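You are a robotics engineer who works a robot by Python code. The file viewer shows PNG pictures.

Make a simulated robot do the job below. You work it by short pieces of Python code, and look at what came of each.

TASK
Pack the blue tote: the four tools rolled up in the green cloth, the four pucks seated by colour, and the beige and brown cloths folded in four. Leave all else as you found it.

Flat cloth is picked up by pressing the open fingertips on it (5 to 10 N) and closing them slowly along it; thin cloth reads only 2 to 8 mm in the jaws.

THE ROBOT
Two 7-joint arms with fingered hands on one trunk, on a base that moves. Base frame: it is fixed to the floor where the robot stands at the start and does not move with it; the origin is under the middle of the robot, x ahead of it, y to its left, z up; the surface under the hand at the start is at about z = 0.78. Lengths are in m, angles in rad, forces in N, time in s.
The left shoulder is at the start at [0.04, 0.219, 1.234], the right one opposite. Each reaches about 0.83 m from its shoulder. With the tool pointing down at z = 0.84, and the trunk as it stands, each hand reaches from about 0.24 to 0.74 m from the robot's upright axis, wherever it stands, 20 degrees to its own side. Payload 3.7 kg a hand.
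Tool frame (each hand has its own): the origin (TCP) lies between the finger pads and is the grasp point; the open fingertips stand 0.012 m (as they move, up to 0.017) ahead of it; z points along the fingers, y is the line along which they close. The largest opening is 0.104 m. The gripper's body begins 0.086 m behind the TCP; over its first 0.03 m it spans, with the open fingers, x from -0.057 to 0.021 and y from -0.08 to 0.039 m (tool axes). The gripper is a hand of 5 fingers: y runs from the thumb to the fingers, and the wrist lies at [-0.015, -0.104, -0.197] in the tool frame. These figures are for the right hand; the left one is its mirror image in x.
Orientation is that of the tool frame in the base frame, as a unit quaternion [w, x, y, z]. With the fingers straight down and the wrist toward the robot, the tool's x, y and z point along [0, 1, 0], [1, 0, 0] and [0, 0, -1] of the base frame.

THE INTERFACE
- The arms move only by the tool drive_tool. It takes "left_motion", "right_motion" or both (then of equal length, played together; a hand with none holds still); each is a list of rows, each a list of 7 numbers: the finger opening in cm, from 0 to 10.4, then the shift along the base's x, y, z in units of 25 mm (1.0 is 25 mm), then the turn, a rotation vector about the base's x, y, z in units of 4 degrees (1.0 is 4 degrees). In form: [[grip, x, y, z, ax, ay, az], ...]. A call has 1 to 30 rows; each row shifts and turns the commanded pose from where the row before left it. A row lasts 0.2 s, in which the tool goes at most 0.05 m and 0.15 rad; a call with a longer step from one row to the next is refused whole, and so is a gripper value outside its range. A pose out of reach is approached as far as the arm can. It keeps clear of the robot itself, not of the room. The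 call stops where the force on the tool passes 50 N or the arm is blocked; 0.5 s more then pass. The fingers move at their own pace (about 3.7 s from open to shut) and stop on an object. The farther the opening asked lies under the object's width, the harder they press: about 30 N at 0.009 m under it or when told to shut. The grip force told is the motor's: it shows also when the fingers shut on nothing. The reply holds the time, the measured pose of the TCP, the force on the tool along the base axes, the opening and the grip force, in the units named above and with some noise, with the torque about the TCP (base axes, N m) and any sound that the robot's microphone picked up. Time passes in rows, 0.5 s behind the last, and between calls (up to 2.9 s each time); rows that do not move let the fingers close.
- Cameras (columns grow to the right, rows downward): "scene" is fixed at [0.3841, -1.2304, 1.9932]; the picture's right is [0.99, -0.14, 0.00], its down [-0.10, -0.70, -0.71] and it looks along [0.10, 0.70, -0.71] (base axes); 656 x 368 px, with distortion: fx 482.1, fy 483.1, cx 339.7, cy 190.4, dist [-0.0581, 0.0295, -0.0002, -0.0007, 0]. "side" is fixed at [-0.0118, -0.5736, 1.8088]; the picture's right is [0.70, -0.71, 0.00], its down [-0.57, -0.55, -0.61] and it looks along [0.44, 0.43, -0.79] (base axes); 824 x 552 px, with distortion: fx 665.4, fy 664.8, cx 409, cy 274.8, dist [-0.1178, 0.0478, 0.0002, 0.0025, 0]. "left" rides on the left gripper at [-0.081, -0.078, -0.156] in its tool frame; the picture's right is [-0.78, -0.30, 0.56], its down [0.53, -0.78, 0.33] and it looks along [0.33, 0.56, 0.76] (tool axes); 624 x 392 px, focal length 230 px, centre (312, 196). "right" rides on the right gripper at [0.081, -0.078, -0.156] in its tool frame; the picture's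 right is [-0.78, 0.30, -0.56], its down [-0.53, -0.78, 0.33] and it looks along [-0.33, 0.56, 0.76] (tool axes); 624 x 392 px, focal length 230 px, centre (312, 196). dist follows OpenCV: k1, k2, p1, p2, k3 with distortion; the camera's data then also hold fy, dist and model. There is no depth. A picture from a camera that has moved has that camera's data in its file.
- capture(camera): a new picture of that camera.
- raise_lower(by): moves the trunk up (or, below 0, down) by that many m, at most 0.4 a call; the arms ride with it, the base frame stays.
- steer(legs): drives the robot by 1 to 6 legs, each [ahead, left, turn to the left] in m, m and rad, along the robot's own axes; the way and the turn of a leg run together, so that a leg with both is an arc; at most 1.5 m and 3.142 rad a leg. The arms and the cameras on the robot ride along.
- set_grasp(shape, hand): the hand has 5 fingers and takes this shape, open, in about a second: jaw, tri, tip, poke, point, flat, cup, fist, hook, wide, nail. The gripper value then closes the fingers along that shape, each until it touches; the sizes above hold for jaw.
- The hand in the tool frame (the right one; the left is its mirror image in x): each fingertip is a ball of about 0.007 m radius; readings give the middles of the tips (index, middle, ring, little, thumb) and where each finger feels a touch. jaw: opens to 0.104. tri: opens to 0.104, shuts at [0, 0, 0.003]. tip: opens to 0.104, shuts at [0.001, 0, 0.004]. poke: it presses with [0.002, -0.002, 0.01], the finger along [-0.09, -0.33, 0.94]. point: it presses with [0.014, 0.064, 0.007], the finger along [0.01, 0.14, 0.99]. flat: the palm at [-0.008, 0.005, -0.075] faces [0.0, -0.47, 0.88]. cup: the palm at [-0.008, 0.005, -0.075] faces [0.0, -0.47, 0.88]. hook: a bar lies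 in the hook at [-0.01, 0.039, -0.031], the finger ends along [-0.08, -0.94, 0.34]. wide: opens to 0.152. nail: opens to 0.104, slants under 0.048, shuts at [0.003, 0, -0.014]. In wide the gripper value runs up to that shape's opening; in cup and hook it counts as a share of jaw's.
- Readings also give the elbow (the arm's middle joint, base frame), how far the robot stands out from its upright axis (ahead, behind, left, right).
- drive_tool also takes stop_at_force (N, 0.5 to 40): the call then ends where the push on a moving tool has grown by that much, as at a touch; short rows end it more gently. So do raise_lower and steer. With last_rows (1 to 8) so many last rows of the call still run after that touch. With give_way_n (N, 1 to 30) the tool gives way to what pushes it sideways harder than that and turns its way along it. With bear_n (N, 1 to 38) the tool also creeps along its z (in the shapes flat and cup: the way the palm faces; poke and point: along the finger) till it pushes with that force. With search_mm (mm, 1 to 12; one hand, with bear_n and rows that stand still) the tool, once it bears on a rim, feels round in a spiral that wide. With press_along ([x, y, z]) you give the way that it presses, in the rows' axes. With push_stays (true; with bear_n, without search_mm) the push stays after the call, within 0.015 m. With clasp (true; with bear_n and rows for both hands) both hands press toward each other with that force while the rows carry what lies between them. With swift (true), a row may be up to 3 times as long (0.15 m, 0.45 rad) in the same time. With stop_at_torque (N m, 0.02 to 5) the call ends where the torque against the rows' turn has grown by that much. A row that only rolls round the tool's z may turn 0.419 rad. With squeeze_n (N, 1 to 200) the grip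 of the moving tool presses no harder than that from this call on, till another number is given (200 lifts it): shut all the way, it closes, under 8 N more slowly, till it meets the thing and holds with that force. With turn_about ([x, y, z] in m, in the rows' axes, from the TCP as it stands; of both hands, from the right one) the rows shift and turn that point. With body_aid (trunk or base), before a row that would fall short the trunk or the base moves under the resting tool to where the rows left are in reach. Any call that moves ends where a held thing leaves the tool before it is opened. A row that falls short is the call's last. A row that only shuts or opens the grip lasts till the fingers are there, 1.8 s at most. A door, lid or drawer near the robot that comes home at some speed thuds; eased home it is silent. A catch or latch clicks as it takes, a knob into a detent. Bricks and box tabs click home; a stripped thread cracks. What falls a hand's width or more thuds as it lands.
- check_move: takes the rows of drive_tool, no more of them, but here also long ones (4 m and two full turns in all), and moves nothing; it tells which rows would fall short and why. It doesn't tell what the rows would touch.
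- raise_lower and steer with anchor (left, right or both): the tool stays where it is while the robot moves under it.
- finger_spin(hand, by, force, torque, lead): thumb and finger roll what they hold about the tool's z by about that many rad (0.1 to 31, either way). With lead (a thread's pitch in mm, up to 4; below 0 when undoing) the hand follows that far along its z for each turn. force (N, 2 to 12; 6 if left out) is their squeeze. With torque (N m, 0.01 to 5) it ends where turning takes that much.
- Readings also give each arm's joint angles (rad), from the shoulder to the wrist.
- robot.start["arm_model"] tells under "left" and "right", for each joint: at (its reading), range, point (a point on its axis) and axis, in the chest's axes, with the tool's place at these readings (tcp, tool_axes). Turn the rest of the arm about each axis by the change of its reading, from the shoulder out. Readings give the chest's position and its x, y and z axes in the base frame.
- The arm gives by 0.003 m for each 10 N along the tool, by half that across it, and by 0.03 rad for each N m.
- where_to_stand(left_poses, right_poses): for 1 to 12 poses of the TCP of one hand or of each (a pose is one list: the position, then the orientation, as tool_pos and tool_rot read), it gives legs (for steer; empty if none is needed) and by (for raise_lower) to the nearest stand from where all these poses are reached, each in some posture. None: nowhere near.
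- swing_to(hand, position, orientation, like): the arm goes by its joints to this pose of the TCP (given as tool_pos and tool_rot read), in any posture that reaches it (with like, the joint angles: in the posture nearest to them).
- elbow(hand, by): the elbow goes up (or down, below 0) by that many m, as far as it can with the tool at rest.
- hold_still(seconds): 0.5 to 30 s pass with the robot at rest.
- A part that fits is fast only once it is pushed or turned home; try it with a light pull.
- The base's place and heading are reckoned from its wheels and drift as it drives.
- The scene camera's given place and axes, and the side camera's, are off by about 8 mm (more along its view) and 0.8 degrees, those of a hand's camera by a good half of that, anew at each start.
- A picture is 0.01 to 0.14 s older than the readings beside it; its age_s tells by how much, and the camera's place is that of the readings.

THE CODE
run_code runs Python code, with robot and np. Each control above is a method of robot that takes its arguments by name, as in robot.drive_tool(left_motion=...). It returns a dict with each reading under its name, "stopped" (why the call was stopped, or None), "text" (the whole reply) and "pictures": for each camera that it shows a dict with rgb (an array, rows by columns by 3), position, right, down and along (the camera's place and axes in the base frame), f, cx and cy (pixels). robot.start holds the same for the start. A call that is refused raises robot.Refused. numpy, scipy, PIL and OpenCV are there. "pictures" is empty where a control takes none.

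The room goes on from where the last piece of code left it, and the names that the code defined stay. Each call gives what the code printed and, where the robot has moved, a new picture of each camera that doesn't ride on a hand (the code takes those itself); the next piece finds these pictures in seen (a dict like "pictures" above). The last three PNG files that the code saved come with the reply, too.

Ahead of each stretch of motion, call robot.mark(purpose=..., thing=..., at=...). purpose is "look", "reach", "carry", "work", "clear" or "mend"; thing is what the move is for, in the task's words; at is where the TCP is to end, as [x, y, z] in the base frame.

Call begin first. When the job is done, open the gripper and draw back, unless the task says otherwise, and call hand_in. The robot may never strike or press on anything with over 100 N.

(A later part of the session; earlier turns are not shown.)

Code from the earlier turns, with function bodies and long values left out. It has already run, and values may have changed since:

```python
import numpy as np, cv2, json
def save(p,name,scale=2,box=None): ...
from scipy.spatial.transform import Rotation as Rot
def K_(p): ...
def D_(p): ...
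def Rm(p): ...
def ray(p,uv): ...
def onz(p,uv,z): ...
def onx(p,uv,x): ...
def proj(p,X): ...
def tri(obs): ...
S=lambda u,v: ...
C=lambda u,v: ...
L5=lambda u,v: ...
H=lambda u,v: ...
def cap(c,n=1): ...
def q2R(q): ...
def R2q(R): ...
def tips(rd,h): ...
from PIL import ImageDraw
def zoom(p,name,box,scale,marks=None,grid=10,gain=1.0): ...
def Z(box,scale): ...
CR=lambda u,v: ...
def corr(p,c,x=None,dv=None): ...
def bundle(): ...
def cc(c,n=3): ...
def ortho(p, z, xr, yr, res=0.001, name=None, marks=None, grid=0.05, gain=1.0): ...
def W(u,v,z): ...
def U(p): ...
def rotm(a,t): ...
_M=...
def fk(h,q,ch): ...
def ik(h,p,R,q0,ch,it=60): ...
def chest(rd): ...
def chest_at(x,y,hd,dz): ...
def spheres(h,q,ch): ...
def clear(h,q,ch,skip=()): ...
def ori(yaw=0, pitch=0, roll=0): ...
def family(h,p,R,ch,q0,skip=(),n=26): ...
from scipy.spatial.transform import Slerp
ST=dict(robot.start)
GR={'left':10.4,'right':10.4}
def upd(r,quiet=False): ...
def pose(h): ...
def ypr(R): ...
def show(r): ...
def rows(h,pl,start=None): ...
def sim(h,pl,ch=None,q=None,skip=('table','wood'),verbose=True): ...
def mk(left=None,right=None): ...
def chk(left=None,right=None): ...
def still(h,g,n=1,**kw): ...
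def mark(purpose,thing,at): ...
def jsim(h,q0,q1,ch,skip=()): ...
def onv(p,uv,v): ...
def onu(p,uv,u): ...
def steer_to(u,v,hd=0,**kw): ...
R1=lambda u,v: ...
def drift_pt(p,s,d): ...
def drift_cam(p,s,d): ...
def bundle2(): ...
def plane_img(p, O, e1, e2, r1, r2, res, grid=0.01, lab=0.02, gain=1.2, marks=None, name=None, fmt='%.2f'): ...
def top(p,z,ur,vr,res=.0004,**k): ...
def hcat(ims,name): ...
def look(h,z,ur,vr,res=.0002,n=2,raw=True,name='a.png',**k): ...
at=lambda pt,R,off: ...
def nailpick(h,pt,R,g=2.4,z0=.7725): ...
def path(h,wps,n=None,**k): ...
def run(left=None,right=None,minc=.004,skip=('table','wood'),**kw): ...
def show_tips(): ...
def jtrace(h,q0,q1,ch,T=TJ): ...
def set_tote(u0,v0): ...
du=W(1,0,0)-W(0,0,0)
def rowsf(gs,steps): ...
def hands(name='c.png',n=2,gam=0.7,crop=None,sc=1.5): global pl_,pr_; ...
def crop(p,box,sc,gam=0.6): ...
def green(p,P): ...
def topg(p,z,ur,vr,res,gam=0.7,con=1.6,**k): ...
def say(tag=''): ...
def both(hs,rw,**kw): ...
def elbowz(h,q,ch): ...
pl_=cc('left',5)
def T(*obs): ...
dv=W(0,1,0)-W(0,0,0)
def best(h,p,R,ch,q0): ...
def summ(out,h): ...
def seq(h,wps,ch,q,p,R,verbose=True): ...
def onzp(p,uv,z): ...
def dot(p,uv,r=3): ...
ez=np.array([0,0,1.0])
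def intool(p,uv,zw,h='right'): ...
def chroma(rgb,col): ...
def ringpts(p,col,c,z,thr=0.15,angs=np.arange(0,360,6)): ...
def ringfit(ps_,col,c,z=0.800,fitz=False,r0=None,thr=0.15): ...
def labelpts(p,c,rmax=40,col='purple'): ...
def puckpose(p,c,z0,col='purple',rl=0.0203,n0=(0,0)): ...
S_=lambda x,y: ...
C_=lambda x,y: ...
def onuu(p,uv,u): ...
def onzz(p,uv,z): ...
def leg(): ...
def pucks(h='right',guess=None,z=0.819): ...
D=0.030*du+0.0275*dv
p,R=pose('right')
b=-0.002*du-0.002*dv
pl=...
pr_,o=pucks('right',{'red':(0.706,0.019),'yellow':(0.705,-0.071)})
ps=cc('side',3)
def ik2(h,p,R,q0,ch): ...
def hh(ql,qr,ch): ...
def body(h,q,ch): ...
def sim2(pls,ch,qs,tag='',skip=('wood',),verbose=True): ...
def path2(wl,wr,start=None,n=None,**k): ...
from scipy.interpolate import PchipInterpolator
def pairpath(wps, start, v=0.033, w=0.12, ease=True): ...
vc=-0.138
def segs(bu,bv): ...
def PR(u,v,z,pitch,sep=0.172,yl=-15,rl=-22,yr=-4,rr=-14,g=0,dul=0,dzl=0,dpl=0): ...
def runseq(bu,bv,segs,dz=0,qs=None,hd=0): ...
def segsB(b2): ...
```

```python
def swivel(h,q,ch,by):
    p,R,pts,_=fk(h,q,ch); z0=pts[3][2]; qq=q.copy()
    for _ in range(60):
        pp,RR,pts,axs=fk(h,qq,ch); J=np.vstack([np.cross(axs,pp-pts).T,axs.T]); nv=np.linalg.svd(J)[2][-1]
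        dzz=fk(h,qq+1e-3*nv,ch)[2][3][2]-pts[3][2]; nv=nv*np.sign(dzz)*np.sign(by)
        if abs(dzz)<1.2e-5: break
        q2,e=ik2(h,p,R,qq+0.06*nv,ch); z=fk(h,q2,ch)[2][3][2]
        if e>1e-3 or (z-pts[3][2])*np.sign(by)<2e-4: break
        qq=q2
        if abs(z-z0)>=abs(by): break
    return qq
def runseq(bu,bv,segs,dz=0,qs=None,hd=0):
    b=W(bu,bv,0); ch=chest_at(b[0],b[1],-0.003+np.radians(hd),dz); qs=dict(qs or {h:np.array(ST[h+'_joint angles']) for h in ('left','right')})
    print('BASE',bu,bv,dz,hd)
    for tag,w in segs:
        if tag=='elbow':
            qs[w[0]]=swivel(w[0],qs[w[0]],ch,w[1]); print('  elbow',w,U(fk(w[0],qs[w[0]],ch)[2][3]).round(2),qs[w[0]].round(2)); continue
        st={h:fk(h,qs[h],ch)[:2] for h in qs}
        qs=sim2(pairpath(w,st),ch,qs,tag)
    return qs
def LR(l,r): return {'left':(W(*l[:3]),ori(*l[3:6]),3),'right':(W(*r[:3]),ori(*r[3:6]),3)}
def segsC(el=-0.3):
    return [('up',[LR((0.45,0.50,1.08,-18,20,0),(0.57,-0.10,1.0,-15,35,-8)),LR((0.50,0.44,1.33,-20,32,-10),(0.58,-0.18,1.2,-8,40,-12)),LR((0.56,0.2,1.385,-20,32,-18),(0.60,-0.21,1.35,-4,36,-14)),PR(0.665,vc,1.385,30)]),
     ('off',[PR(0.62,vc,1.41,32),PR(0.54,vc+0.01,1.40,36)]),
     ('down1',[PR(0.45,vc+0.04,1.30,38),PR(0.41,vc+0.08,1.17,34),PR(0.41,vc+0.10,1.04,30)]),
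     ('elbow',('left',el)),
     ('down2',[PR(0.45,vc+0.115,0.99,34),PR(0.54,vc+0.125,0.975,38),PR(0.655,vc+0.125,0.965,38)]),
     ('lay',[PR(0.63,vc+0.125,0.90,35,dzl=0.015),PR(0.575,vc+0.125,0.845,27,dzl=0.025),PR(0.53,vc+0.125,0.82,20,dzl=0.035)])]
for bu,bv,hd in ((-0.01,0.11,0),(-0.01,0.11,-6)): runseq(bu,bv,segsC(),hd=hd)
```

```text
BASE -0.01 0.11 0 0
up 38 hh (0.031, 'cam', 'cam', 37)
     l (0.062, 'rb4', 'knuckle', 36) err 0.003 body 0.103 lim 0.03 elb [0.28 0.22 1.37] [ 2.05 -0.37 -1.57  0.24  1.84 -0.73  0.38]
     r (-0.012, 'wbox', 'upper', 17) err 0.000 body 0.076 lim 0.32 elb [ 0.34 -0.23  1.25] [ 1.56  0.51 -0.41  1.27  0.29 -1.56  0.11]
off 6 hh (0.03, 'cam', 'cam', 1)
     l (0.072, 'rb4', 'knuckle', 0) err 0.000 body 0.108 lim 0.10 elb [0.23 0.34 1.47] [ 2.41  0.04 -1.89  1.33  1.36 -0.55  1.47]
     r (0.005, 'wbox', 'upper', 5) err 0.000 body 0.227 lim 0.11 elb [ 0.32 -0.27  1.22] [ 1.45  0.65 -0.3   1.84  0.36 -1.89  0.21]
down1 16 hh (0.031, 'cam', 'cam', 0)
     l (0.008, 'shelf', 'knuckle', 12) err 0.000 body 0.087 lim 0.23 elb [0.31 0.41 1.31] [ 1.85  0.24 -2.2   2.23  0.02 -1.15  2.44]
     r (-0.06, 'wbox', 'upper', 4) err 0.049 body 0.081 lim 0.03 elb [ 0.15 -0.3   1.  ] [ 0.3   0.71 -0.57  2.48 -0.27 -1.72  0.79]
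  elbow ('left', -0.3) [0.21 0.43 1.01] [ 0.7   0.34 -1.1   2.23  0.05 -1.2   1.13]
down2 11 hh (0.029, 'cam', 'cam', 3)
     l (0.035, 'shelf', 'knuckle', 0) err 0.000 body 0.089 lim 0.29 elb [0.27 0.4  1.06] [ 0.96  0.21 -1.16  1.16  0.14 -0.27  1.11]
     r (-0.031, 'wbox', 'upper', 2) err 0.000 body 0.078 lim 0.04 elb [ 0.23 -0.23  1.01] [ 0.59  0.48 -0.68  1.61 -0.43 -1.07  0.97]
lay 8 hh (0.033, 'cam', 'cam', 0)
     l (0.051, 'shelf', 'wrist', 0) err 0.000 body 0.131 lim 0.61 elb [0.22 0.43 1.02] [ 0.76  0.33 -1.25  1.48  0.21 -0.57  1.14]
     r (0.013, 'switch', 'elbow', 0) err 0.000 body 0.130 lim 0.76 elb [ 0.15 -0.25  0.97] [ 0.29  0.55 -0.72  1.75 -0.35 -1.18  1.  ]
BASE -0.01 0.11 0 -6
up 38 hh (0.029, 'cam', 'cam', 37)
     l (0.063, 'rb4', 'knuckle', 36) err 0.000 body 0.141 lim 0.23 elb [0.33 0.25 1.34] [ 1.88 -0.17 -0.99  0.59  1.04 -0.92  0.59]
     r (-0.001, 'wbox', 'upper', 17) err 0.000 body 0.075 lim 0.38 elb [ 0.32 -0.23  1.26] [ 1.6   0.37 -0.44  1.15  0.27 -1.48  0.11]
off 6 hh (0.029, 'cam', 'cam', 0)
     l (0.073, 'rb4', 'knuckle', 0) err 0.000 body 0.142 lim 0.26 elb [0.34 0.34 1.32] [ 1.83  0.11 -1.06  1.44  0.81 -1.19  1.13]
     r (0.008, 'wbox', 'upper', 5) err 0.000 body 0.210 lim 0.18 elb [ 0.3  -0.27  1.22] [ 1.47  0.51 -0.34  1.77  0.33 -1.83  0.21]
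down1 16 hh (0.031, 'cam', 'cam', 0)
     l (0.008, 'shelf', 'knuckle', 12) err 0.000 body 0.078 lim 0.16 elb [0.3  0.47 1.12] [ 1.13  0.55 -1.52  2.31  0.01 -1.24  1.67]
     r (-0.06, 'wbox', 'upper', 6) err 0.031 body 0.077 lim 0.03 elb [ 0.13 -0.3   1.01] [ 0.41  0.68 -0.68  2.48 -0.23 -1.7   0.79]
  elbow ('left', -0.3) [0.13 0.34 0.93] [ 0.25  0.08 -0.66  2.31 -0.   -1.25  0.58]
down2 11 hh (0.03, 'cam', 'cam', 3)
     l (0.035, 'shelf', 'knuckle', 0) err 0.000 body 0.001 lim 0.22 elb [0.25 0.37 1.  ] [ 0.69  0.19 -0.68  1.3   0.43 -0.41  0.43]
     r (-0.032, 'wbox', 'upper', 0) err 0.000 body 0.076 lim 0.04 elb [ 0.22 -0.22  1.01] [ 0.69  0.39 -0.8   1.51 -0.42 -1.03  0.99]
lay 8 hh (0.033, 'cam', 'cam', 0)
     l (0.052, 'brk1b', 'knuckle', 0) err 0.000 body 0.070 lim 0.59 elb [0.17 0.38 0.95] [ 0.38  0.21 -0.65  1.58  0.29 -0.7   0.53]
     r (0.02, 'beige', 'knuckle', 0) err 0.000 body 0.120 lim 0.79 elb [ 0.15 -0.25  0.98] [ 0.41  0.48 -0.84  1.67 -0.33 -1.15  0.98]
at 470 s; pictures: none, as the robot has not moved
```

```python
def runseq(bu,bv,segs,dz=0,qs=None,hd=0):
    b=W(bu,bv,0); ch=chest_at(b[0],b[1],-0.003+np.radians(hd),dz); qs=dict(qs or {h:np.array(ST[h+'_joint angles']) for h in ('left','right')})
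    print('BASE',bu,bv,dz,hd)
    for tag,w in segs:
        if tag=='elbow':
            qs[w[0]]=swivel(w[0],qs[w[0]],ch,w[1]); print('  elbow',w,U(fk(w[0],qs[w[0]],ch)[2][3]).round(2),qs[w[0]].round(2)); continue
        if tag=='steer':
            wc={h:(9,) for h in qs}
            for t in np.linspace(0,1,8):
                b=W(bu+(w[0]-bu)*t,bv+(w[1]-bv)*t,0); ch=chest_at(b[0],b[1],-0.003+np.radians(hd),dz)
                for h in qs: wc[h]=min(wc[h],clear(h,qs[h],ch,('wood',)))
            bu,bv=w; print('  steer',w,[(U(fk(h,qs[h],ch)[0]).round(3),wc[h]) for h in qs]); continue
        st={h:fk(h,qs[h],ch)[:2] for h in qs}
        qs=sim2(pairpath(w,st),ch,qs,tag)
    return qs
def segsD():
    return [('up',[LR((0.47,0.51,1.08,-18,20,0),(0.60,-0.07,1.0,-22,35,-10)),LR((0.52,0.45,1.33,-20,32,-10),(0.60,-0.14,1.2,-18,40,-14)),LR((0.57,0.2,1.385,-20,32,-18),(0.61,-0.20,1.35,-8,36,-14)),PR(0.665,vc,1.385,30)]),
     ('off',[PR(0.64,vc,1.40,32),PR(0.60,vc+0.01,1.39,35)]),
     ('steer',(-0.17,0.18)),
     ('down1',[PR(0.40,vc+0.10,1.28,38),PR(0.385,vc+0.12,1.15,38),PR(0.385,vc+0.13,1.04,38),PR(0.43,vc+0.17,0.985,38)]),
     ('elbow',('left',-0.1)),
     ('steer',(-0.01,0.135)),
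     ('down2',[PR(0.655,vc+0.125,0.965,38)]),
     ('lay',[PR(0.63,vc+0.125,0.90,35,dzl=0.015),PR(0.575,vc+0.125,0.845,27,dzl=0.025),PR(0.53,vc+0.125,0.82,20,dzl=0.035)])]
q_=runseq(0.03,0.12,segsD())
def segsE():
    return [('up',[LR((0.46,0.51,1.08,-18,20,0),(0.59,-0.07,1.0,-22,35,-10)),LR((0.51,0.45,1.33,-20,32,-10),(0.59,-0.14,1.2,-18,40,-14)),LR((0.57,0.2,1.385,-20,32,-18),(0.61,-0.20,1.35,-8,36,-14)),PR(0.665,vc,1.385,30)]),
     ('off',[PR(0.62,vc,1.41,32),PR(0.55,vc+0.02,1.39,36,dul=-0.04,sep=0.167,yr=-8)]),
     ('down1',[PR(0.54,vc+0.04,1.28,38,dul=-0.085,sep=0.148,yr=-10,yl=-5),PR(0.52,vc+0.06,1.17,36,dul=-0.10,sep=0.138,yr=-10,yl=0),PR(0.52,vc+0.07,1.05,34,dul=-0.10,sep=0.138,yr=-10,yl=0),PR(0.54,vc+0.10,0.99,36,dul=-0.06,sep=0.16,yr=-8,yl=-5)]),
     ('down2',[PR(0.655,vc+0.125,0.965,38)]),
     ('lay',[PR(0.63,vc+0.125,0.90,35,dzl=0.015),PR(0.575,vc+0.125,0.845,27,dzl=0.025),PR(0.53,vc+0.125,0.82,20,dzl=0.035)])]
for bu,bv,hd in ((0.01,0.125,-4),(0.02,0.125,0)): runseq(bu,bv,segsE(),hd=hd)
```

```text
BASE 0.03 0.12 0 0
up 38 hh (0.029, 'cam', 'cam', 37)
     l (0.063, 'rb4', 'knuckle', 36) err 0.000 body 0.133 lim 0.16 elb [0.34 0.27 1.34] [ 1.91 -0.24 -1.08  0.69  1.08 -0.92  0.71]
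     r (-0.021, 'shelf', 'cam', 12) err 0.000 body 0.075 lim 0.16 elb [ 0.38 -0.21  1.23] [ 1.48  0.47 -0.21  1.45  0.18 -1.71 -0.  ]
off 3 hh (0.03, 'cam', 'cam', 0)
     l (0.081, 'rb4', 'knuckle', 0) err 0.000 body 0.137 lim 0.21 elb [0.35 0.33 1.34] [ 1.87 -0.04 -1.14  1.23  0.9  -1.03  1.08]
     r (0.046, 'wbox', 'upper', 2) err 0.000 body 0.224 lim 0.14 elb [ 0.37 -0.23  1.2 ] [ 1.39  0.51 -0.15  1.78  0.2  -1.87  0.04]
  steer (-0.17, 0.18) [(array([0.4  , 0.018, 1.39 ]), (0.084, 'shelf', 'upper')), (array([ 0.4  , -0.154,  1.39 ]), (0.046, 'wbox', 'upper'))]
down1 17 hh (0.031, 'cam', 'cam', 0)
     l (0.038, 'shelf', 'knuckle', 8) err 0.000 body 0.154 lim 0.37 elb [0.11 0.5  1.08] [ 1.04  0.32 -1.4   1.5  -0.14 -0.53  1.58]
     r (0.099, 'wbox', 'upper', 7) err 0.000 body 0.097 lim 0.14 elb [-0.01 -0.12  0.95] [ 0.27  0.31 -0.27  1.93 -0.45 -1.04  0.56]
  elbow ('left', -0.1) [0.04 0.42 0.98] [ 0.59  0.07 -0.71  1.5   0.25 -0.56  0.5 ]
  steer (-0.01, 0.135) [(array([0.59 , 0.073, 0.985]), (0.033, 'shelf', 'wrist')), (array([ 0.59 , -0.099,  0.985]), (0.078, 'shelf', 'cam'))]
down2 3 hh (0.032, 'cam', 'cam', 0)
     l (0.038, 'brk1', 'knuckle', 0) err 0.000 body 0.075 lim 0.43 elb [0.25 0.37 1.02] [ 0.78  0.03 -0.79  1.12  0.42 -0.35  0.43]
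     r (0.018, 'beige', 'knuckle', 2) err 0.000 body 0.097 lim 0.67 elb [ 0.19 -0.15  0.96] [ 0.42  0.27 -0.28  1.62 -0.47 -0.89  0.61]
lay 8 hh (0.033, 'cam', 'cam', 0)
     l (0.052, 'brk1b', 'knuckle', 0) err 0.000 body 0.045 lim 0.43 elb [0.17 0.38 0.96] [ 0.46  0.07 -0.76  1.44  0.27 -0.68  0.52]
     r (0.02, 'beige', 'knuckle', 0) err 0.000 body 0.088 lim 0.66 elb [ 0.1  -0.17  0.93] [ 0.09  0.3  -0.3   1.76 -0.4  -1.    0.6 ]
BASE 0.01 0.125 0 -4
up 38 hh (0.029, 'cam', 'cam', 37)
     l (0.063, 'rb4', 'knuckle', 35) err 0.000 body 0.136 lim 0.19 elb [0.34 0.26 1.34] [ 1.89 -0.21 -1.03  0.63  1.03 -0.92  0.66]
     r (-0.026, 'shelf', 'cam', 12) err 0.000 body 0.075 lim 0.26 elb [ 0.35 -0.21  1.24] [ 1.53  0.38 -0.26  1.28  0.18 -1.59  0.  ]
off 7 hh (0.029, 'cam', 'cam', 0)
     l (0.072, 'rb4', 'knuckle', 0) err 0.000 body 0.138 lim 0.21 elb [0.35 0.36 1.33] [ 1.85  0.09 -1.09  1.59  0.8  -1.27  1.27]
     r (0.046, 'wbox', 'upper', 6) err 0.000 body 0.214 lim 0.07 elb [ 0.34 -0.23  1.21] [ 1.4   0.45 -0.22  1.85  0.15 -1.93  0.12]
down1 18 hh (-0.028, 'knuckle', 'cam', 9)
     l (0.017, 'shelf', 'knuckle', 11) err 0.000 body 0.040 lim 0.21 elb [0.35 0.42 1.17] [ 1.37  0.29 -1.96  2.02 -0.18 -1.36  2.15]
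     r (0.011, 'switch', 'upper', 10) err 0.000 body 0.109 lim 0.07 elb [ 0.14 -0.23  0.96] [ 0.27  0.47 -0.49  2.12 -0.46 -1.3   0.74]
down2 7 hh (0.019, 'hand', 'cam', 0)
     l (-0.015, 'shelf', 'elbow', 6) err 0.000 body 0.122 lim 0.52 elb [0.35 0.43 1.16] [ 1.36  0.33 -1.9   1.34 -0.45 -0.51  2.38]
     r (0.018, 'beige', 'knuckle', 6) err 0.000 body 0.110 lim 0.42 elb [ 0.21 -0.2   0.98] [ 0.5   0.36 -0.54  1.64 -0.46 -1.    0.8 ]
lay 8 hh (0.033, 'cam', 'cam', 0)
     l (-0.012, 'shelf', 'elbow', 0) err 0.000 body 0.187 lim 0.49 elb [0.34 0.44 1.15] [ 1.31  0.35 -2.08  1.6  -0.17 -0.68  2.27]
     r (0.02, 'beige', 'knuckle', 0) err 0.000 body 0.101 lim 0.74 elb [ 0.12 -0.22  0.95] [ 0.19  0.43 -0.58  1.77 -0.39 -1.1   0.81]
BASE 0.02 0.125 0 0
up 38 hh (0.029, 'cam', 'cam', 37)
     l (0.063, 'rb4', 'knuckle', 35) err 0.000 body 0.123 lim 0.10 elb [0.33 0.26 1.35] [ 1.93 -0.3  -1.06  0.55  1.11 -0.88  0.63]
     r (-0.021, 'shelf', 'cam', 12) err 0.000 body 0.075 lim 0.18 elb [ 0.37 -0.21  1.23] [ 1.49  0.47 -0.22  1.4   0.19 -1.67 -0.  ]
off 7 hh (0.029, 'cam', 'cam', 0)
     l (0.072, 'rb4', 'knuckle', 0) err 0.000 body 0.127 lim 0.13 elb [0.34 0.36 1.35] [ 1.9   0.04 -1.14  1.57  0.84 -1.21  1.31]
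     r (0.014, 'wbox', 'upper', 6) err 0.000 body 0.219 lim 0.03 elb [ 0.34 -0.26  1.22] [ 1.43  0.66 -0.31  1.93  0.32 -1.98  0.26]
down1 18 hh (-0.028, 'knuckle', 'cam', 9)
     l (0.017, 'shelf', 'knuckle', 11) err 0.000 body 0.027 lim 0.25 elb [0.35 0.41 1.19] [ 1.44  0.19 -2.03  2.   -0.15 -1.35  2.22]
     r (-0.02, 'wbox', 'upper', 12) err 0.000 body 0.129 lim 0.03 elb [ 0.18 -0.28  1.  ] [ 0.29  0.7  -0.6   2.2  -0.42 -1.42  0.96]
down2 7 hh (0.019, 'hand', 'cam', 0)
     l (-0.017, 'shelf', 'elbow', 6) err 0.000 body 0.114 lim 0.52 elb [0.35 0.42 1.17] [ 1.4   0.23 -1.98  1.31 -0.48 -0.52  2.47]
     r (-0.006, 'wbox', 'upper', 0) err 0.000 body 0.135 lim 0.34 elb [ 0.23 -0.24  1.  ] [ 0.51  0.56 -0.66  1.75 -0.42 -1.11  0.98]
lay 8 hh (0.033, 'cam', 'cam', 0)
     l (-0.015, 'shelf', 'elbow', 0) err 0.000 body 0.183 lim 0.41 elb [0.34 0.43 1.16] [ 1.36  0.24 -2.16  1.58 -0.18 -0.67  2.36]
     r (0.003, 'switch', 'upper', 0) err 0.000 body 0.132 lim 0.66 elb [ 0.16 -0.26  0.98] [ 0.21  0.62 -0.71  1.86 -0.36 -1.19  1.03]
at 470 s; pictures: none, as the robot has not moved
```

```python
def PR(u,v,z,pitch,sep=0.182,yl=-12,rl=-17,yr=-2,rr=-10,g=0,dul=0,dzl=0,dpl=0):
    return {'left':(W(u+dul,v+sep/2,z+dzl),ori(yl,pitch+dpl,rl),g),'right':(W(u,v-sep/2,z),ori(yr,pitch,rr),g)}
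def segsD(tuck=True):
    return [('up1',[LR((0.47,0.52,1.02,-18,12,0),(0.60,-0.06,0.92,-20,30,-6)),LR((0.50,0.51,1.20,-20,24,-5),(0.585,-0.14,1.04,-16,38,-10))])]+([('elbow',('right',-0.08))] if tuck else [])+[
     ('up2',[LR((0.53,0.42,1.345,-20,32,-10),(0.59,-0.18,1.19,-14,42,-12)),LR((0.58,0.2,1.385,-18,32,-15),(0.61,-0.21,1.34,-8,37,-12)),PR(0.66,vc,1.385,32)]),
     ('pick',[PR(0.692,vc,1.338,32)]),
     ('off',[PR(0.66,vc,1.39,33),PR(0.63,vc,1.395,37)]),
     ('steer',(-0.16,0.18)),
     ('down1',[PR(0.39,vc+0.10,1.28,38),PR(0.375,vc+0.12,1.15,38),PR(0.38,vc+0.13,1.04,38),PR(0.43,vc+0.17,0.985,38)]),
     ('elbow',('left',-0.1)),
     ('steer',(-0.01,0.135)),
     ('down2',[PR(0.655,vc+0.125,0.965,38)]),
     ('lay',[PR(0.63,vc+0.125,0.90,35,dzl=0.015),PR(0.575,vc+0.125,0.845,27,dzl=0.025),PR(0.53,vc+0.125,0.82,20,dzl=0.035)])]
q_=runseq(0.06,0.125,segsD(True)); q_=runseq(0.06,0.125,segsD(False)[:4])
```

```text
BASE 0.06 0.125 0 0
up1 12 hh (0.318, 'upper', 'upper', 0)
     l (0.1, 'shelf', 'knuckle', 6) err 0.000 body 0.183 lim 0.38 elb [0.08 0.66 1.24] [ 1.18  1.58 -0.84  1.94  1.85 -0.83 -0.07]
     r (-0.022, 'switch', 'upper', 11) err 0.000 body 0.076 lim 0.26 elb [ 0.23 -0.26  0.99] [ 0.32  0.64 -0.46  2.25 -0.39 -1.52  0.86]
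  elbow ('right', -0.08) [ 0.19 -0.11  0.93] [ 0.17  0.08 -0.06  2.25 -0.53 -1.24  0.3 ]
up2 26 hh (0.025, 'cam', 'cam', 25)
     l (0.062, 'shelf', 'elbow', 19) err 0.000 body 0.138 lim 0.22 elb [0.38 0.29 1.35] [ 1.91 -0.19 -1.13  0.97  0.88 -1.08  0.98]
     r (0.042, 'shelf', 'cam', 1) err 0.000 body 0.041 lim 0.11 elb [ 0.42 -0.17  1.21] [ 1.42  0.32  0.12  1.6   0.05 -1.82 -0.24]
pick 3 hh (0.025, 'cam', 'cam', 0)
     l (0.019, 'rb4', 'knuckle', 2) err 0.000 body 0.140 lim 0.21 elb [0.38 0.29 1.32] [ 1.82 -0.19 -1.18  0.92  0.83 -0.98  0.98]
     r (0.03, 'rail2', 'knuckle', 2) err 0.000 body 0.201 lim 0.23 elb [ 0.42 -0.17  1.17] [ 1.29  0.3   0.14  1.59  0.05 -1.69 -0.23]
off 4 hh (0.025, 'cam', 'cam', 0)
     l (0.04, 'rb4', 'knuckle', 0) err 0.000 body 0.137 lim 0.20 elb [0.38 0.31 1.35] [ 1.91 -0.12 -1.16  1.19  0.78 -1.13  1.13]
     r (0.051, 'rail2', 'knuckle', 0) err 0.000 body 0.204 lim 0.15 elb [ 0.42 -0.17  1.2 ] [ 1.38  0.32  0.16  1.76  0.07 -1.86 -0.24]
  steer (-0.16, 0.18) [(array([0.41 , 0.008, 1.395]), (0.078, 'shelf', 'upper')), (array([ 0.41 , -0.174,  1.395]), (0.103, 'brown', 'knuckle'))]
down1 18 hh (0.027, 'cam', 'cam', 0)
     l (0.054, 'shelf', 'knuckle', 11) err 0.000 body 0.144 lim 0.30 elb [0.14 0.5  1.11] [ 1.14  0.31 -1.56  1.59 -0.19 -0.77  1.73]
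     r (0.123, 'shelf', 'knuckle', 17) err 0.000 body 0.045 lim 0.14 elb [-0.02 -0.06  0.93] [ 0.18  0.1  -0.    1.98 -0.26 -0.89  0.18]
  elbow ('left', -0.1) [0.08 0.46 1.  ] [ 0.71  0.18 -0.98  1.59 -0.1  -0.7   1.03]
  steer (-0.01, 0.135) [(array([0.58 , 0.078, 0.985]), (0.029, 'shelf', 'wrist')), (array([ 0.58 , -0.104,  0.985]), (0.083, 'shelf', 'cam'))]
down2 3 hh (0.027, 'cam', 'cam', 0)
     l (0.027, 'shelf', 'wrist', 0) err 0.000 body 0.108 lim 0.48 elb [0.26 0.38 1.03] [ 0.85  0.08 -0.99  1.18 -0.04 -0.45  1.02]
     r (0.019, 'beige', 'knuckle', 2) err 0.000 body 0.050 lim 0.49 elb [ 0.18 -0.1   0.95] [ 0.37  0.09 -0.01  1.64 -0.29 -0.74  0.22]
lay 8 hh (0.028, 'cam', 'cam', 0)
     l (0.046, 'shelf', 'wrist', 0) err 0.000 body 0.089 lim 0.48 elb [0.2  0.41 0.99] [ 0.63  0.18 -1.08  1.48  0.05 -0.75  1.02]
     r (0.021, 'beige', 'knuckle', 0) err 0.000 body 0.044 lim 0.47 elb [ 0.08 -0.12  0.92] [ 0.03  0.15 -0.06  1.78 -0.25 -0.87  0.28]
BASE 0.06 0.125 0 0
up1 12 hh (0.318, 'upper', 'upper', 0)
     l (0.1, 'shelf', 'knuckle', 6) err 0.000 body 0.183 lim 0.38 elb [0.08 0.66 1.24] [ 1.18  1.58 -0.84  1.94  1.85 -0.83 -0.07]
     r (-0.022, 'switch', 'upper', 11) err 0.000 body 0.076 lim 0.26 elb [ 0.23 -0.26  0.99] [ 0.32  0.64 -0.46  2.25 -0.39 -1.52  0.86]
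up2 26 hh (0.025, 'cam', 'cam', 25)
     l (0.062, 'shelf', 'elbow', 19) err 0.000 body 0.138 lim 0.22 elb [0.38 0.29 1.35] [ 1.91 -0.19 -1.13  0.97  0.88 -1.08  0.98]
     r (-0.024, 'switch', 'upper', 2) err 0.000 body 0.140 lim 0.16 elb [ 0.38 -0.26  1.22] [ 1.44  0.64 -0.23  1.6   0.44 -1.73  0.11]
pick 3 hh (0.025, 'cam', 'cam', 0)
     l (0.019, 'rb4', 'knuckle', 2) err 0.000 body 0.140 lim 0.21 elb [0.38 0.29 1.32] [ 1.82 -0.19 -1.18  0.92  0.83 -0.98  0.98]
     r (0.019, 'wbox', 'upper', 1) err 0.000 body 0.240 lim 0.32 elb [ 0.38 -0.26  1.19] [ 1.31  0.64 -0.23  1.59  0.41 -1.6   0.13]
off 4 hh (0.025, 'cam', 'cam', 0)
     l (0.04, 'rb4', 'knuckle', 0) err 0.000 body 0.137 lim 0.20 elb [0.38 0.31 1.35] [ 1.91 -0.12 -1.16  1.19  0.78 -1.13  1.13]
     r (0.007, 'wbox', 'upper', 3) err 0.000 body 0.240 lim 0.25 elb [ 0.38 -0.27  1.21] [ 1.38  0.68 -0.18  1.76  0.46 -1.76  0.15]
at 470 s; pictures: none, as the robot has not moved
```

```python
UP1=[LR((0.47,0.52,1.02,-18,12,0),(0.61,-0.085,0.92,-34,30,-4)),LR((0.50,0.51,1.20,-20,24,-5),(0.59,-0.175,1.05,-36,38,-4)),LR((0.53,0.42,1.345,-20,32,-10),(0.59,-0.195,1.20,-30,42,-6))]
UP2=[LR((0.58,0.2,1.385,-18,32,-15),(0.61,-0.215,1.34,-14,37,-10)),PR(0.66,vc,1.385,32)]
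b=W(0.1675,0.119,0); q0={'left':np.array(ST['left_joint angles']),'right':swivel('right',np.array(ST['right_joint angles']),chest(ST),-0.08)}
print(q0['right'].round(2))
q_=runseq(0.06,0.125,[('up1',UP1),('up2',UP2)]+segsD(False)[2:4],qs=q0)
```

```text
[ 0.23  0.09 -0.45  1.7  -0.74 -1.19  0.97]
BASE 0.06 0.125 0 0
up1 19 hh (0.318, 'upper', 'upper', 0)
     l (0.099, 'shelf', 'knuckle', 7) err 0.000 body 0.182 lim 0.38 elb [0.2  0.64 1.24] [ 1.52  1.17 -0.71  1.83  1.63 -1.15  0.3 ]
     r (0.05, 'shelf', 'cam', 11) err 0.000 body 0.033 lim 0.26 elb [ 0.32 -0.17  1.01] [ 0.67  0.33 -0.12  2.25 -0.47 -1.74  0.32]
up2 19 hh (0.025, 'cam', 'cam', 18)
     l (0.063, 'shelf', 'upper', 12) err 0.000 body 0.138 lim 0.22 elb [0.38 0.29 1.35] [ 1.91 -0.19 -1.13  0.97  0.88 -1.08  0.98]
     r (0.064, 'switch', 'upper', 0) err 0.000 body 0.142 lim 0.10 elb [ 0.42 -0.19  1.21] [ 1.41  0.38  0.06  1.6   0.12 -1.81 -0.17]
pick 3 hh (0.025, 'cam', 'cam', 0)
     l (0.019, 'rb4', 'knuckle', 2) err 0.000 body 0.140 lim 0.21 elb [0.38 0.29 1.32] [ 1.82 -0.19 -1.18  0.92  0.83 -0.98  0.98]
     r (0.03, 'rail2', 'knuckle', 2) err 0.000 body 0.208 lim 0.24 elb [ 0.41 -0.18  1.17] [ 1.28  0.36  0.08  1.59  0.12 -1.68 -0.16]
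off 4 hh (0.025, 'cam', 'cam', 0)
     l (0.04, 'rb4', 'knuckle', 0) err 0.000 body 0.137 lim 0.20 elb [0.38 0.31 1.35] [ 1.91 -0.11 -1.16  1.19  0.78 -1.12  1.13]
     r (0.051, 'rail2', 'knuckle', 0) err 0.000 body 0.211 lim 0.16 elb [ 0.41 -0.19  1.2 ] [ 1.37  0.39  0.1   1.76  0.14 -1.85 -0.17]
at 470 s; pictures: none, as the robot has not moved
```

```python
mark('reach','brown cloth',W(0.69,-0.229,1.34))
r=upd(robot.elbow(hand='right',by=-0.08),True)
r=upd(robot.set_grasp(shape='tri',hand='left'),True); GR['left']=10.4
r=steer_to(0.06,0.125)
def cur(): return {h:pose(h) for h in ('left','right')}
def curq(): return {h:np.array(ST[h+'_joint angles']) for h in ('left','right')}
def go2(w,minc=0.02,v=0.033,dry=False,skip=('wood',),**kw):
    pls=pairpath(w,cur(),v=v); sim2(pls,chest(ST),curq(),'sim',skip=skip)
    rr=robot.check_move(**mk(pls['left'],pls['right'])); tx=[x for x in rr['text'].split('\n') if 'fingertips' not in x]; print(' check:',tx)
    if dry or tx!=['every row is in reach']: return None
    return run(left=pls['left'],right=pls['right'],minc=minc,skip=skip,**kw)
UP1=[LR((0.47,0.52,1.02,-18,12,0),(0.61,-0.085,0.92,-34,30,-4)),LR((0.50,0.51,1.20,-20,24,-5),(0.59,-0.175,1.05,-36,38,-4)),LR((0.53,0.42,1.345,-20,32,-10),(0.59,-0.195,1.20,-30,42,-6))]
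for w in UP1:
    for h in w: w[h]=(w[h][0],w[h][1],3.8)
r=go2(UP1,minc=0.025)
robot.capture(camera='right'); hands('c.png',3)
```

```text
t 473.8 stopped: None | base [0.0673, 0.1177, -0.003] chest z 1.2321
  left uvz [0.4065 0.5047 0.8985] ypr [-12.3  -0.3   0.1] F [-0.3, -0.3, -0.4] w 0.0974 gf 0.0 elb [0.07 0.66 1.22] q [ 0.78  1.57 -1.28  2.14  0.9  -0.57  0.6 ] (0.138, 'shelf', 'cam')
  right uvz [ 0.6223 -0.0167  0.8646] ypr [-20.9  27.3  -2.8] F [0.0, 0.0, -0.3] w 0.0256 gf 0.1 elb [ 0.21 -0.12  0.93] q [ 0.25  0.14 -0.51  1.7  -0.7  -1.23  1.01] (0.079, 'beige', 'knuckle')
   {'stops so far': '1, the hardest at 52 N'}
sim 19 hh (0.318, 'upper', 'upper', 0)
     l (0.099, 'shelf', 'knuckle', 7) err 0.000 body 0.183 lim 0.38 elb [0.2  0.64 1.24] [ 1.54  1.15 -0.73  1.82  1.62 -1.15  0.3 ]
     r (0.043, 'switch', 'upper', 14) err 0.000 body 0.045 lim 0.25 elb [ 0.32 -0.19  1.02] [ 0.68  0.4  -0.16  2.24 -0.42 -1.76  0.39]
 check: ['every row is in reach']
t 478.3 stopped: None | base [0.0675, 0.1178, -0.003] chest z 1.2342
  left uvz [0.5317 0.4205 1.3448] ypr [-19.8  31.8 -10. ] F [0.1, -0.8, 0.2] w 0.0374 gf 0.0 elb [0.2  0.64 1.24] q [ 1.52  1.17 -0.71  1.83  1.62 -1.16  0.3 ] (0.166, 'shelf', 'hand')
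  right uvz [ 0.5908 -0.1952  1.1996] ypr [-30.2  41.7  -6.2] F [0.3, -0.2, -0.6] w 0.0374 gf 0.0 elb [ 0.32 -0.2   1.02] q [ 0.69  0.42 -0.18  2.25 -0.42 -1.79  0.41] (0.046, 'switch', 'upper')
   {"left joints allow a turn about the tool's z of": [1.92, -3.316], "right joints allow a turn about the tool's z of": [2.269, -4.538], 'stops so far': '1, the hardest at 52 N'}
at 478 s; pictures: scene, side, c.png
```

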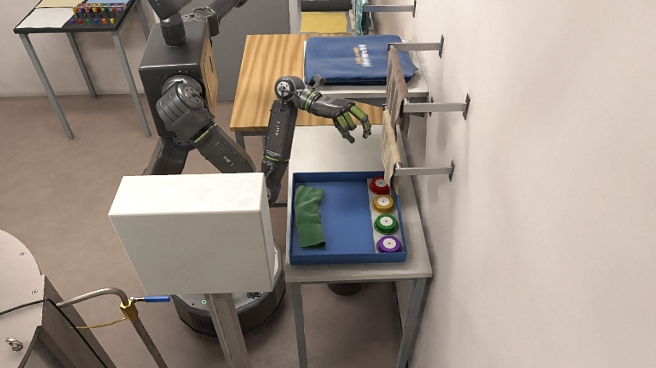

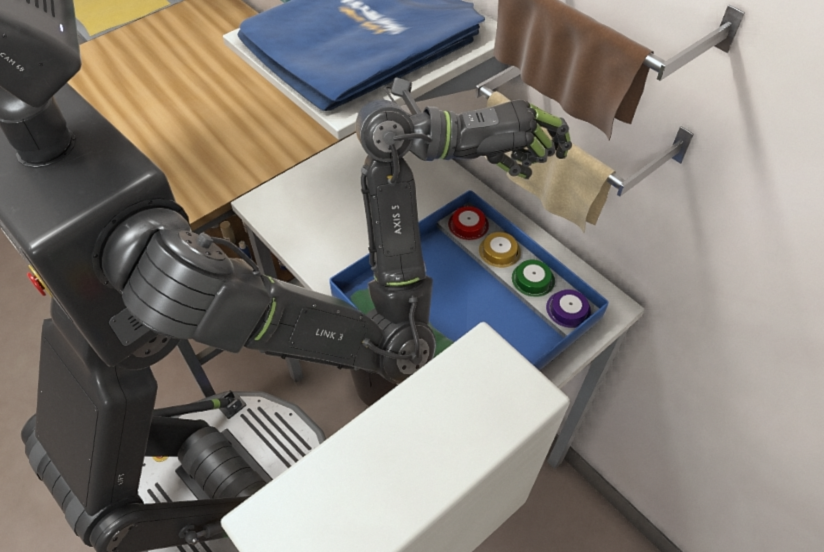

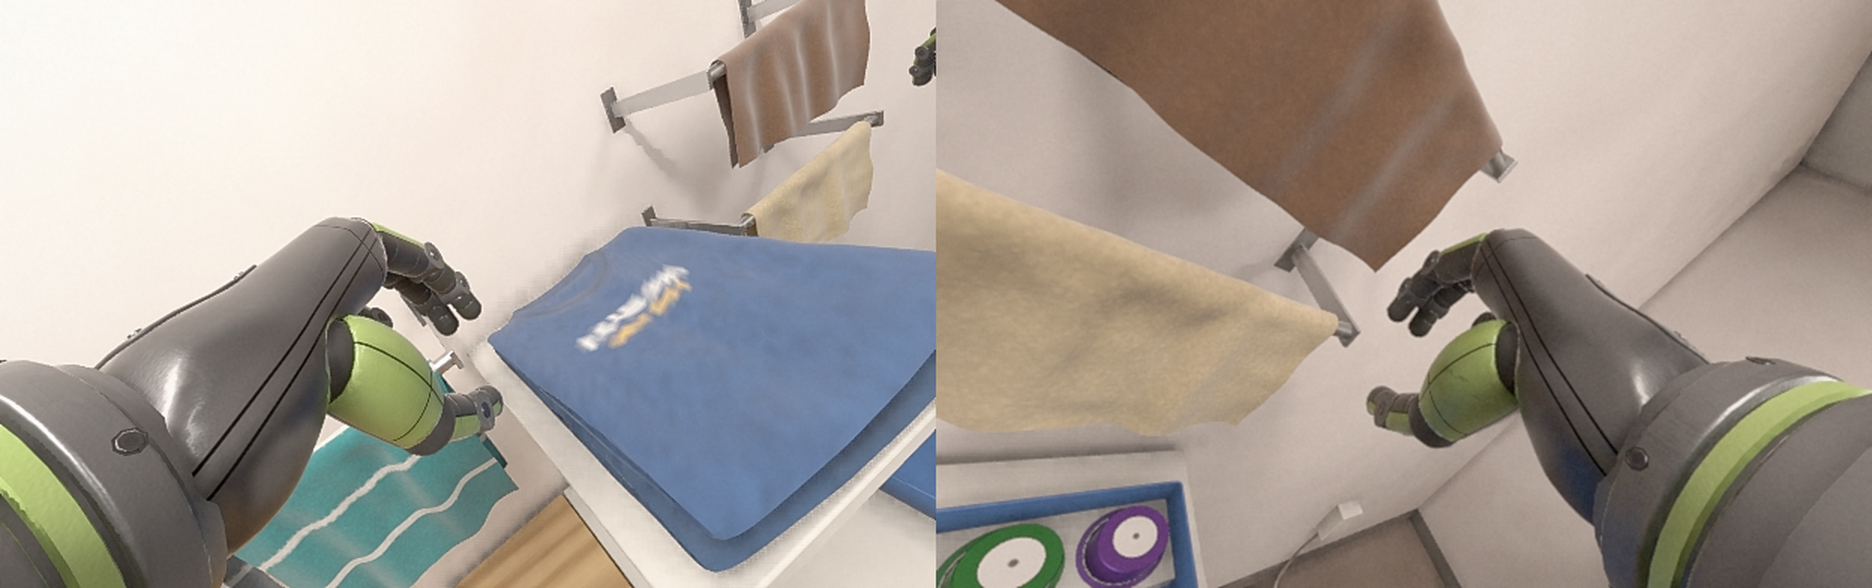

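```python
L1_,R1_=pl_,pr_
UP2=[LR((0.58,0.2,1.385,-18,32,-15),(0.61,-0.215,1.34,-14,37,-10)),PR(0.66,vc,1.388,32)]
for w in UP2:
    for h in w: w[h]=(w[h][0],w[h][1],3.8)
r=go2(UP2,minc=0.025)
robot.capture(camera='right'); hands('c.png',4); L2_,R2_=pl_,pr_
```

```text
sim 19 hh (0.025, 'cam', 'cam', 18)
     l (0.066, 'shelf', 'upper', 12) err 0.000 body 0.136 lim 0.20 elb [0.37 0.29 1.35] [ 1.92 -0.2  -1.13  0.93  0.89 -1.07  0.97]
     r (0.046, 'switch', 'upper', 0) err 0.000 body 0.162 lim 0.10 elb [ 0.41 -0.2   1.21] [ 1.42  0.44 -0.    1.59  0.2  -1.8  -0.11]
 check: ['every row is in reach']
t 483.4 stopped: None | base [0.0675, 0.1178, -0.003] chest z 1.2332
  left uvz [ 0.6586 -0.0471  1.388 ] ypr [-12.4  32.1 -16.9] F [0.0, -1.3, 0.3] w 0.0374 gf 0.1 elb [0.36 0.3  1.38] q [ 2.03 -0.14 -1.32  0.98  1.06 -0.99  1.06] (0.075, 'rb4', 'knuckle')
  right uvz [ 0.6592 -0.2279  1.3885] ypr [-1.9 32.3 -9.6] F [0.0, 0.0, -0.4] w 0.0374 gf 0.1 elb [ 0.41 -0.2   1.21] q [ 1.43  0.43  0.    1.61  0.19 -1.82 -0.11] (0.084, 'wbox', 'upper')
   {"left joints allow a turn about the tool's z of": [1.047, -0.524], "right joints allow a turn about the tool's z of": [2.269, -1.745], 'stops so far': '1, the hardest at 52 N'}
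at 483 s; pictures: scene, side, c.png
```

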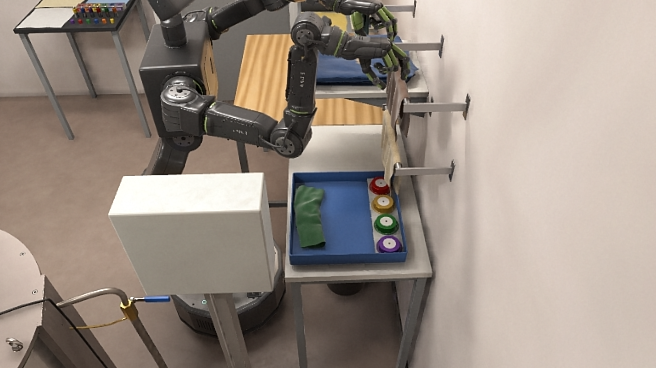

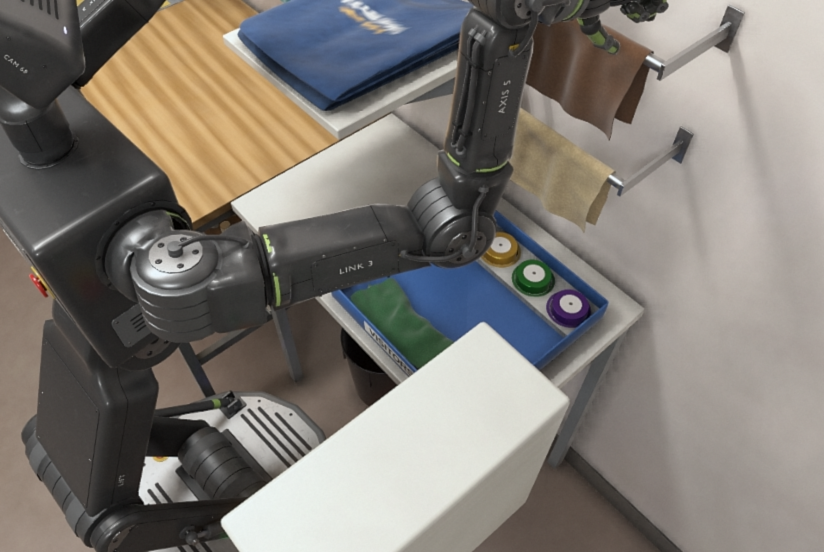

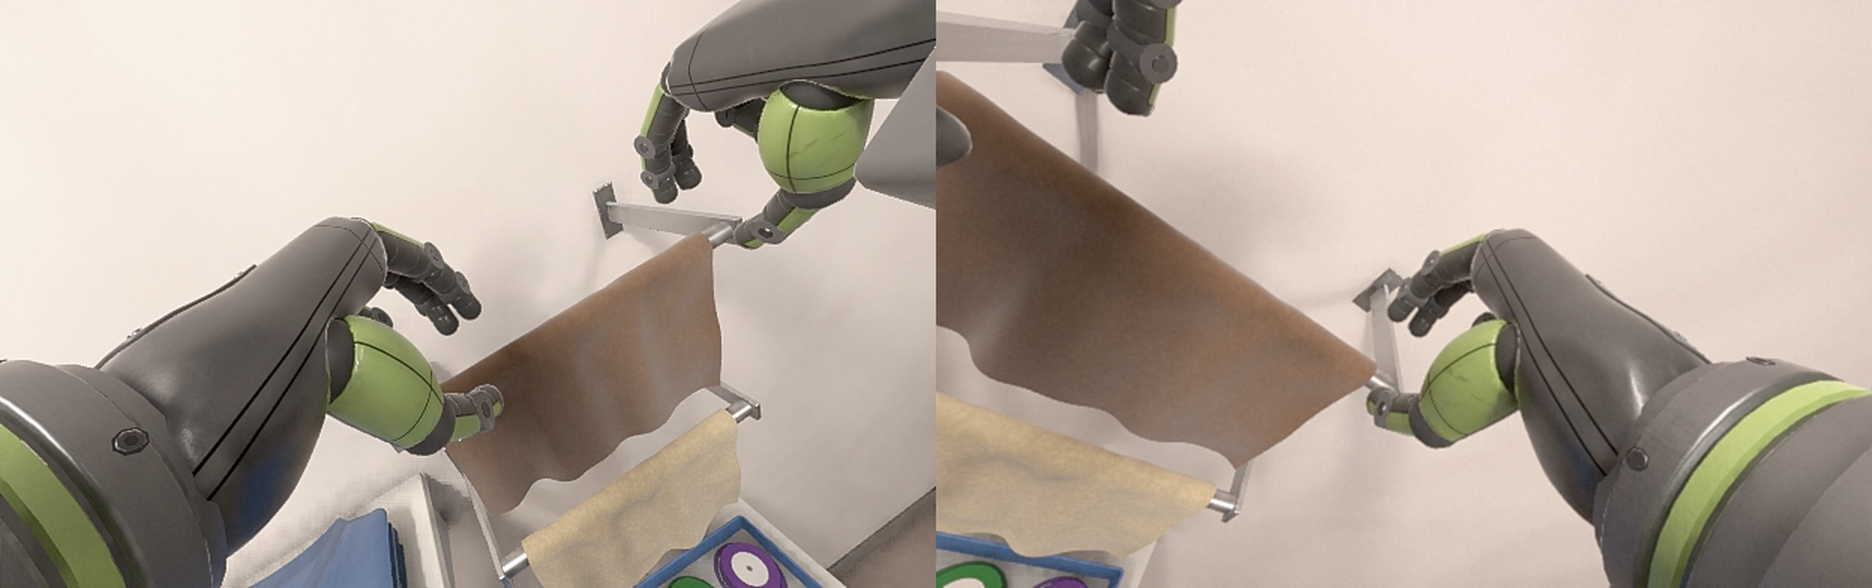

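```python
def gridcrop(p,box,sc,gam=0.9,marks=None):
    im=crop(p,box,sc,gam); d=ImageDraw.Draw(im,'RGBA'); x0,y0,x1,y1=box
    for x in range((x0//10+1)*10,x1,10): d.line([(x-x0+.5)*sc,0,(x-x0+.5)*sc,im.height],fill=(0,255,255,50)); d.text(((x-x0+.5)*sc+2,2),str(x),fill=(255,0,0),font_size=13)
    for y in range((y0//10+1)*10,y1,10): d.line([0,(y-y0+.5)*sc,im.width,(y-y0+.5)*sc],fill=(0,255,255,50)); d.text((2,(y-y0+.5)*sc+2),str(y),fill=(255,0,0),font_size=13)
    for m in (marks if marks is not None else []):
        x,y=proj(p,m)[0]; x=(x-x0+.5)*sc; y=(y-y0+.5)*sc; d.ellipse([x-2,y-2,x+2,y+2],fill=(0,0,255,255))
    return im
from PIL import ImageDraw
hcat([gridcrop(R1_,(335,75,405,135),13),gridcrop(R2_,(265,205,335,275),13)],'a.png')
hcat([gridcrop(L1_,(455,20,525,80),13),gridcrop(L2_,(445,120,515,190),13)],'b.png')
hcat([gridcrop(R1_,(240,190,300,245),11),gridcrop(R2_,(165,295,225,355),11),gridcrop(L2_,(465,245,525,300),11)],'d.png')
```

```text
at 483 s; pictures: a.png, b.png, d.png
```

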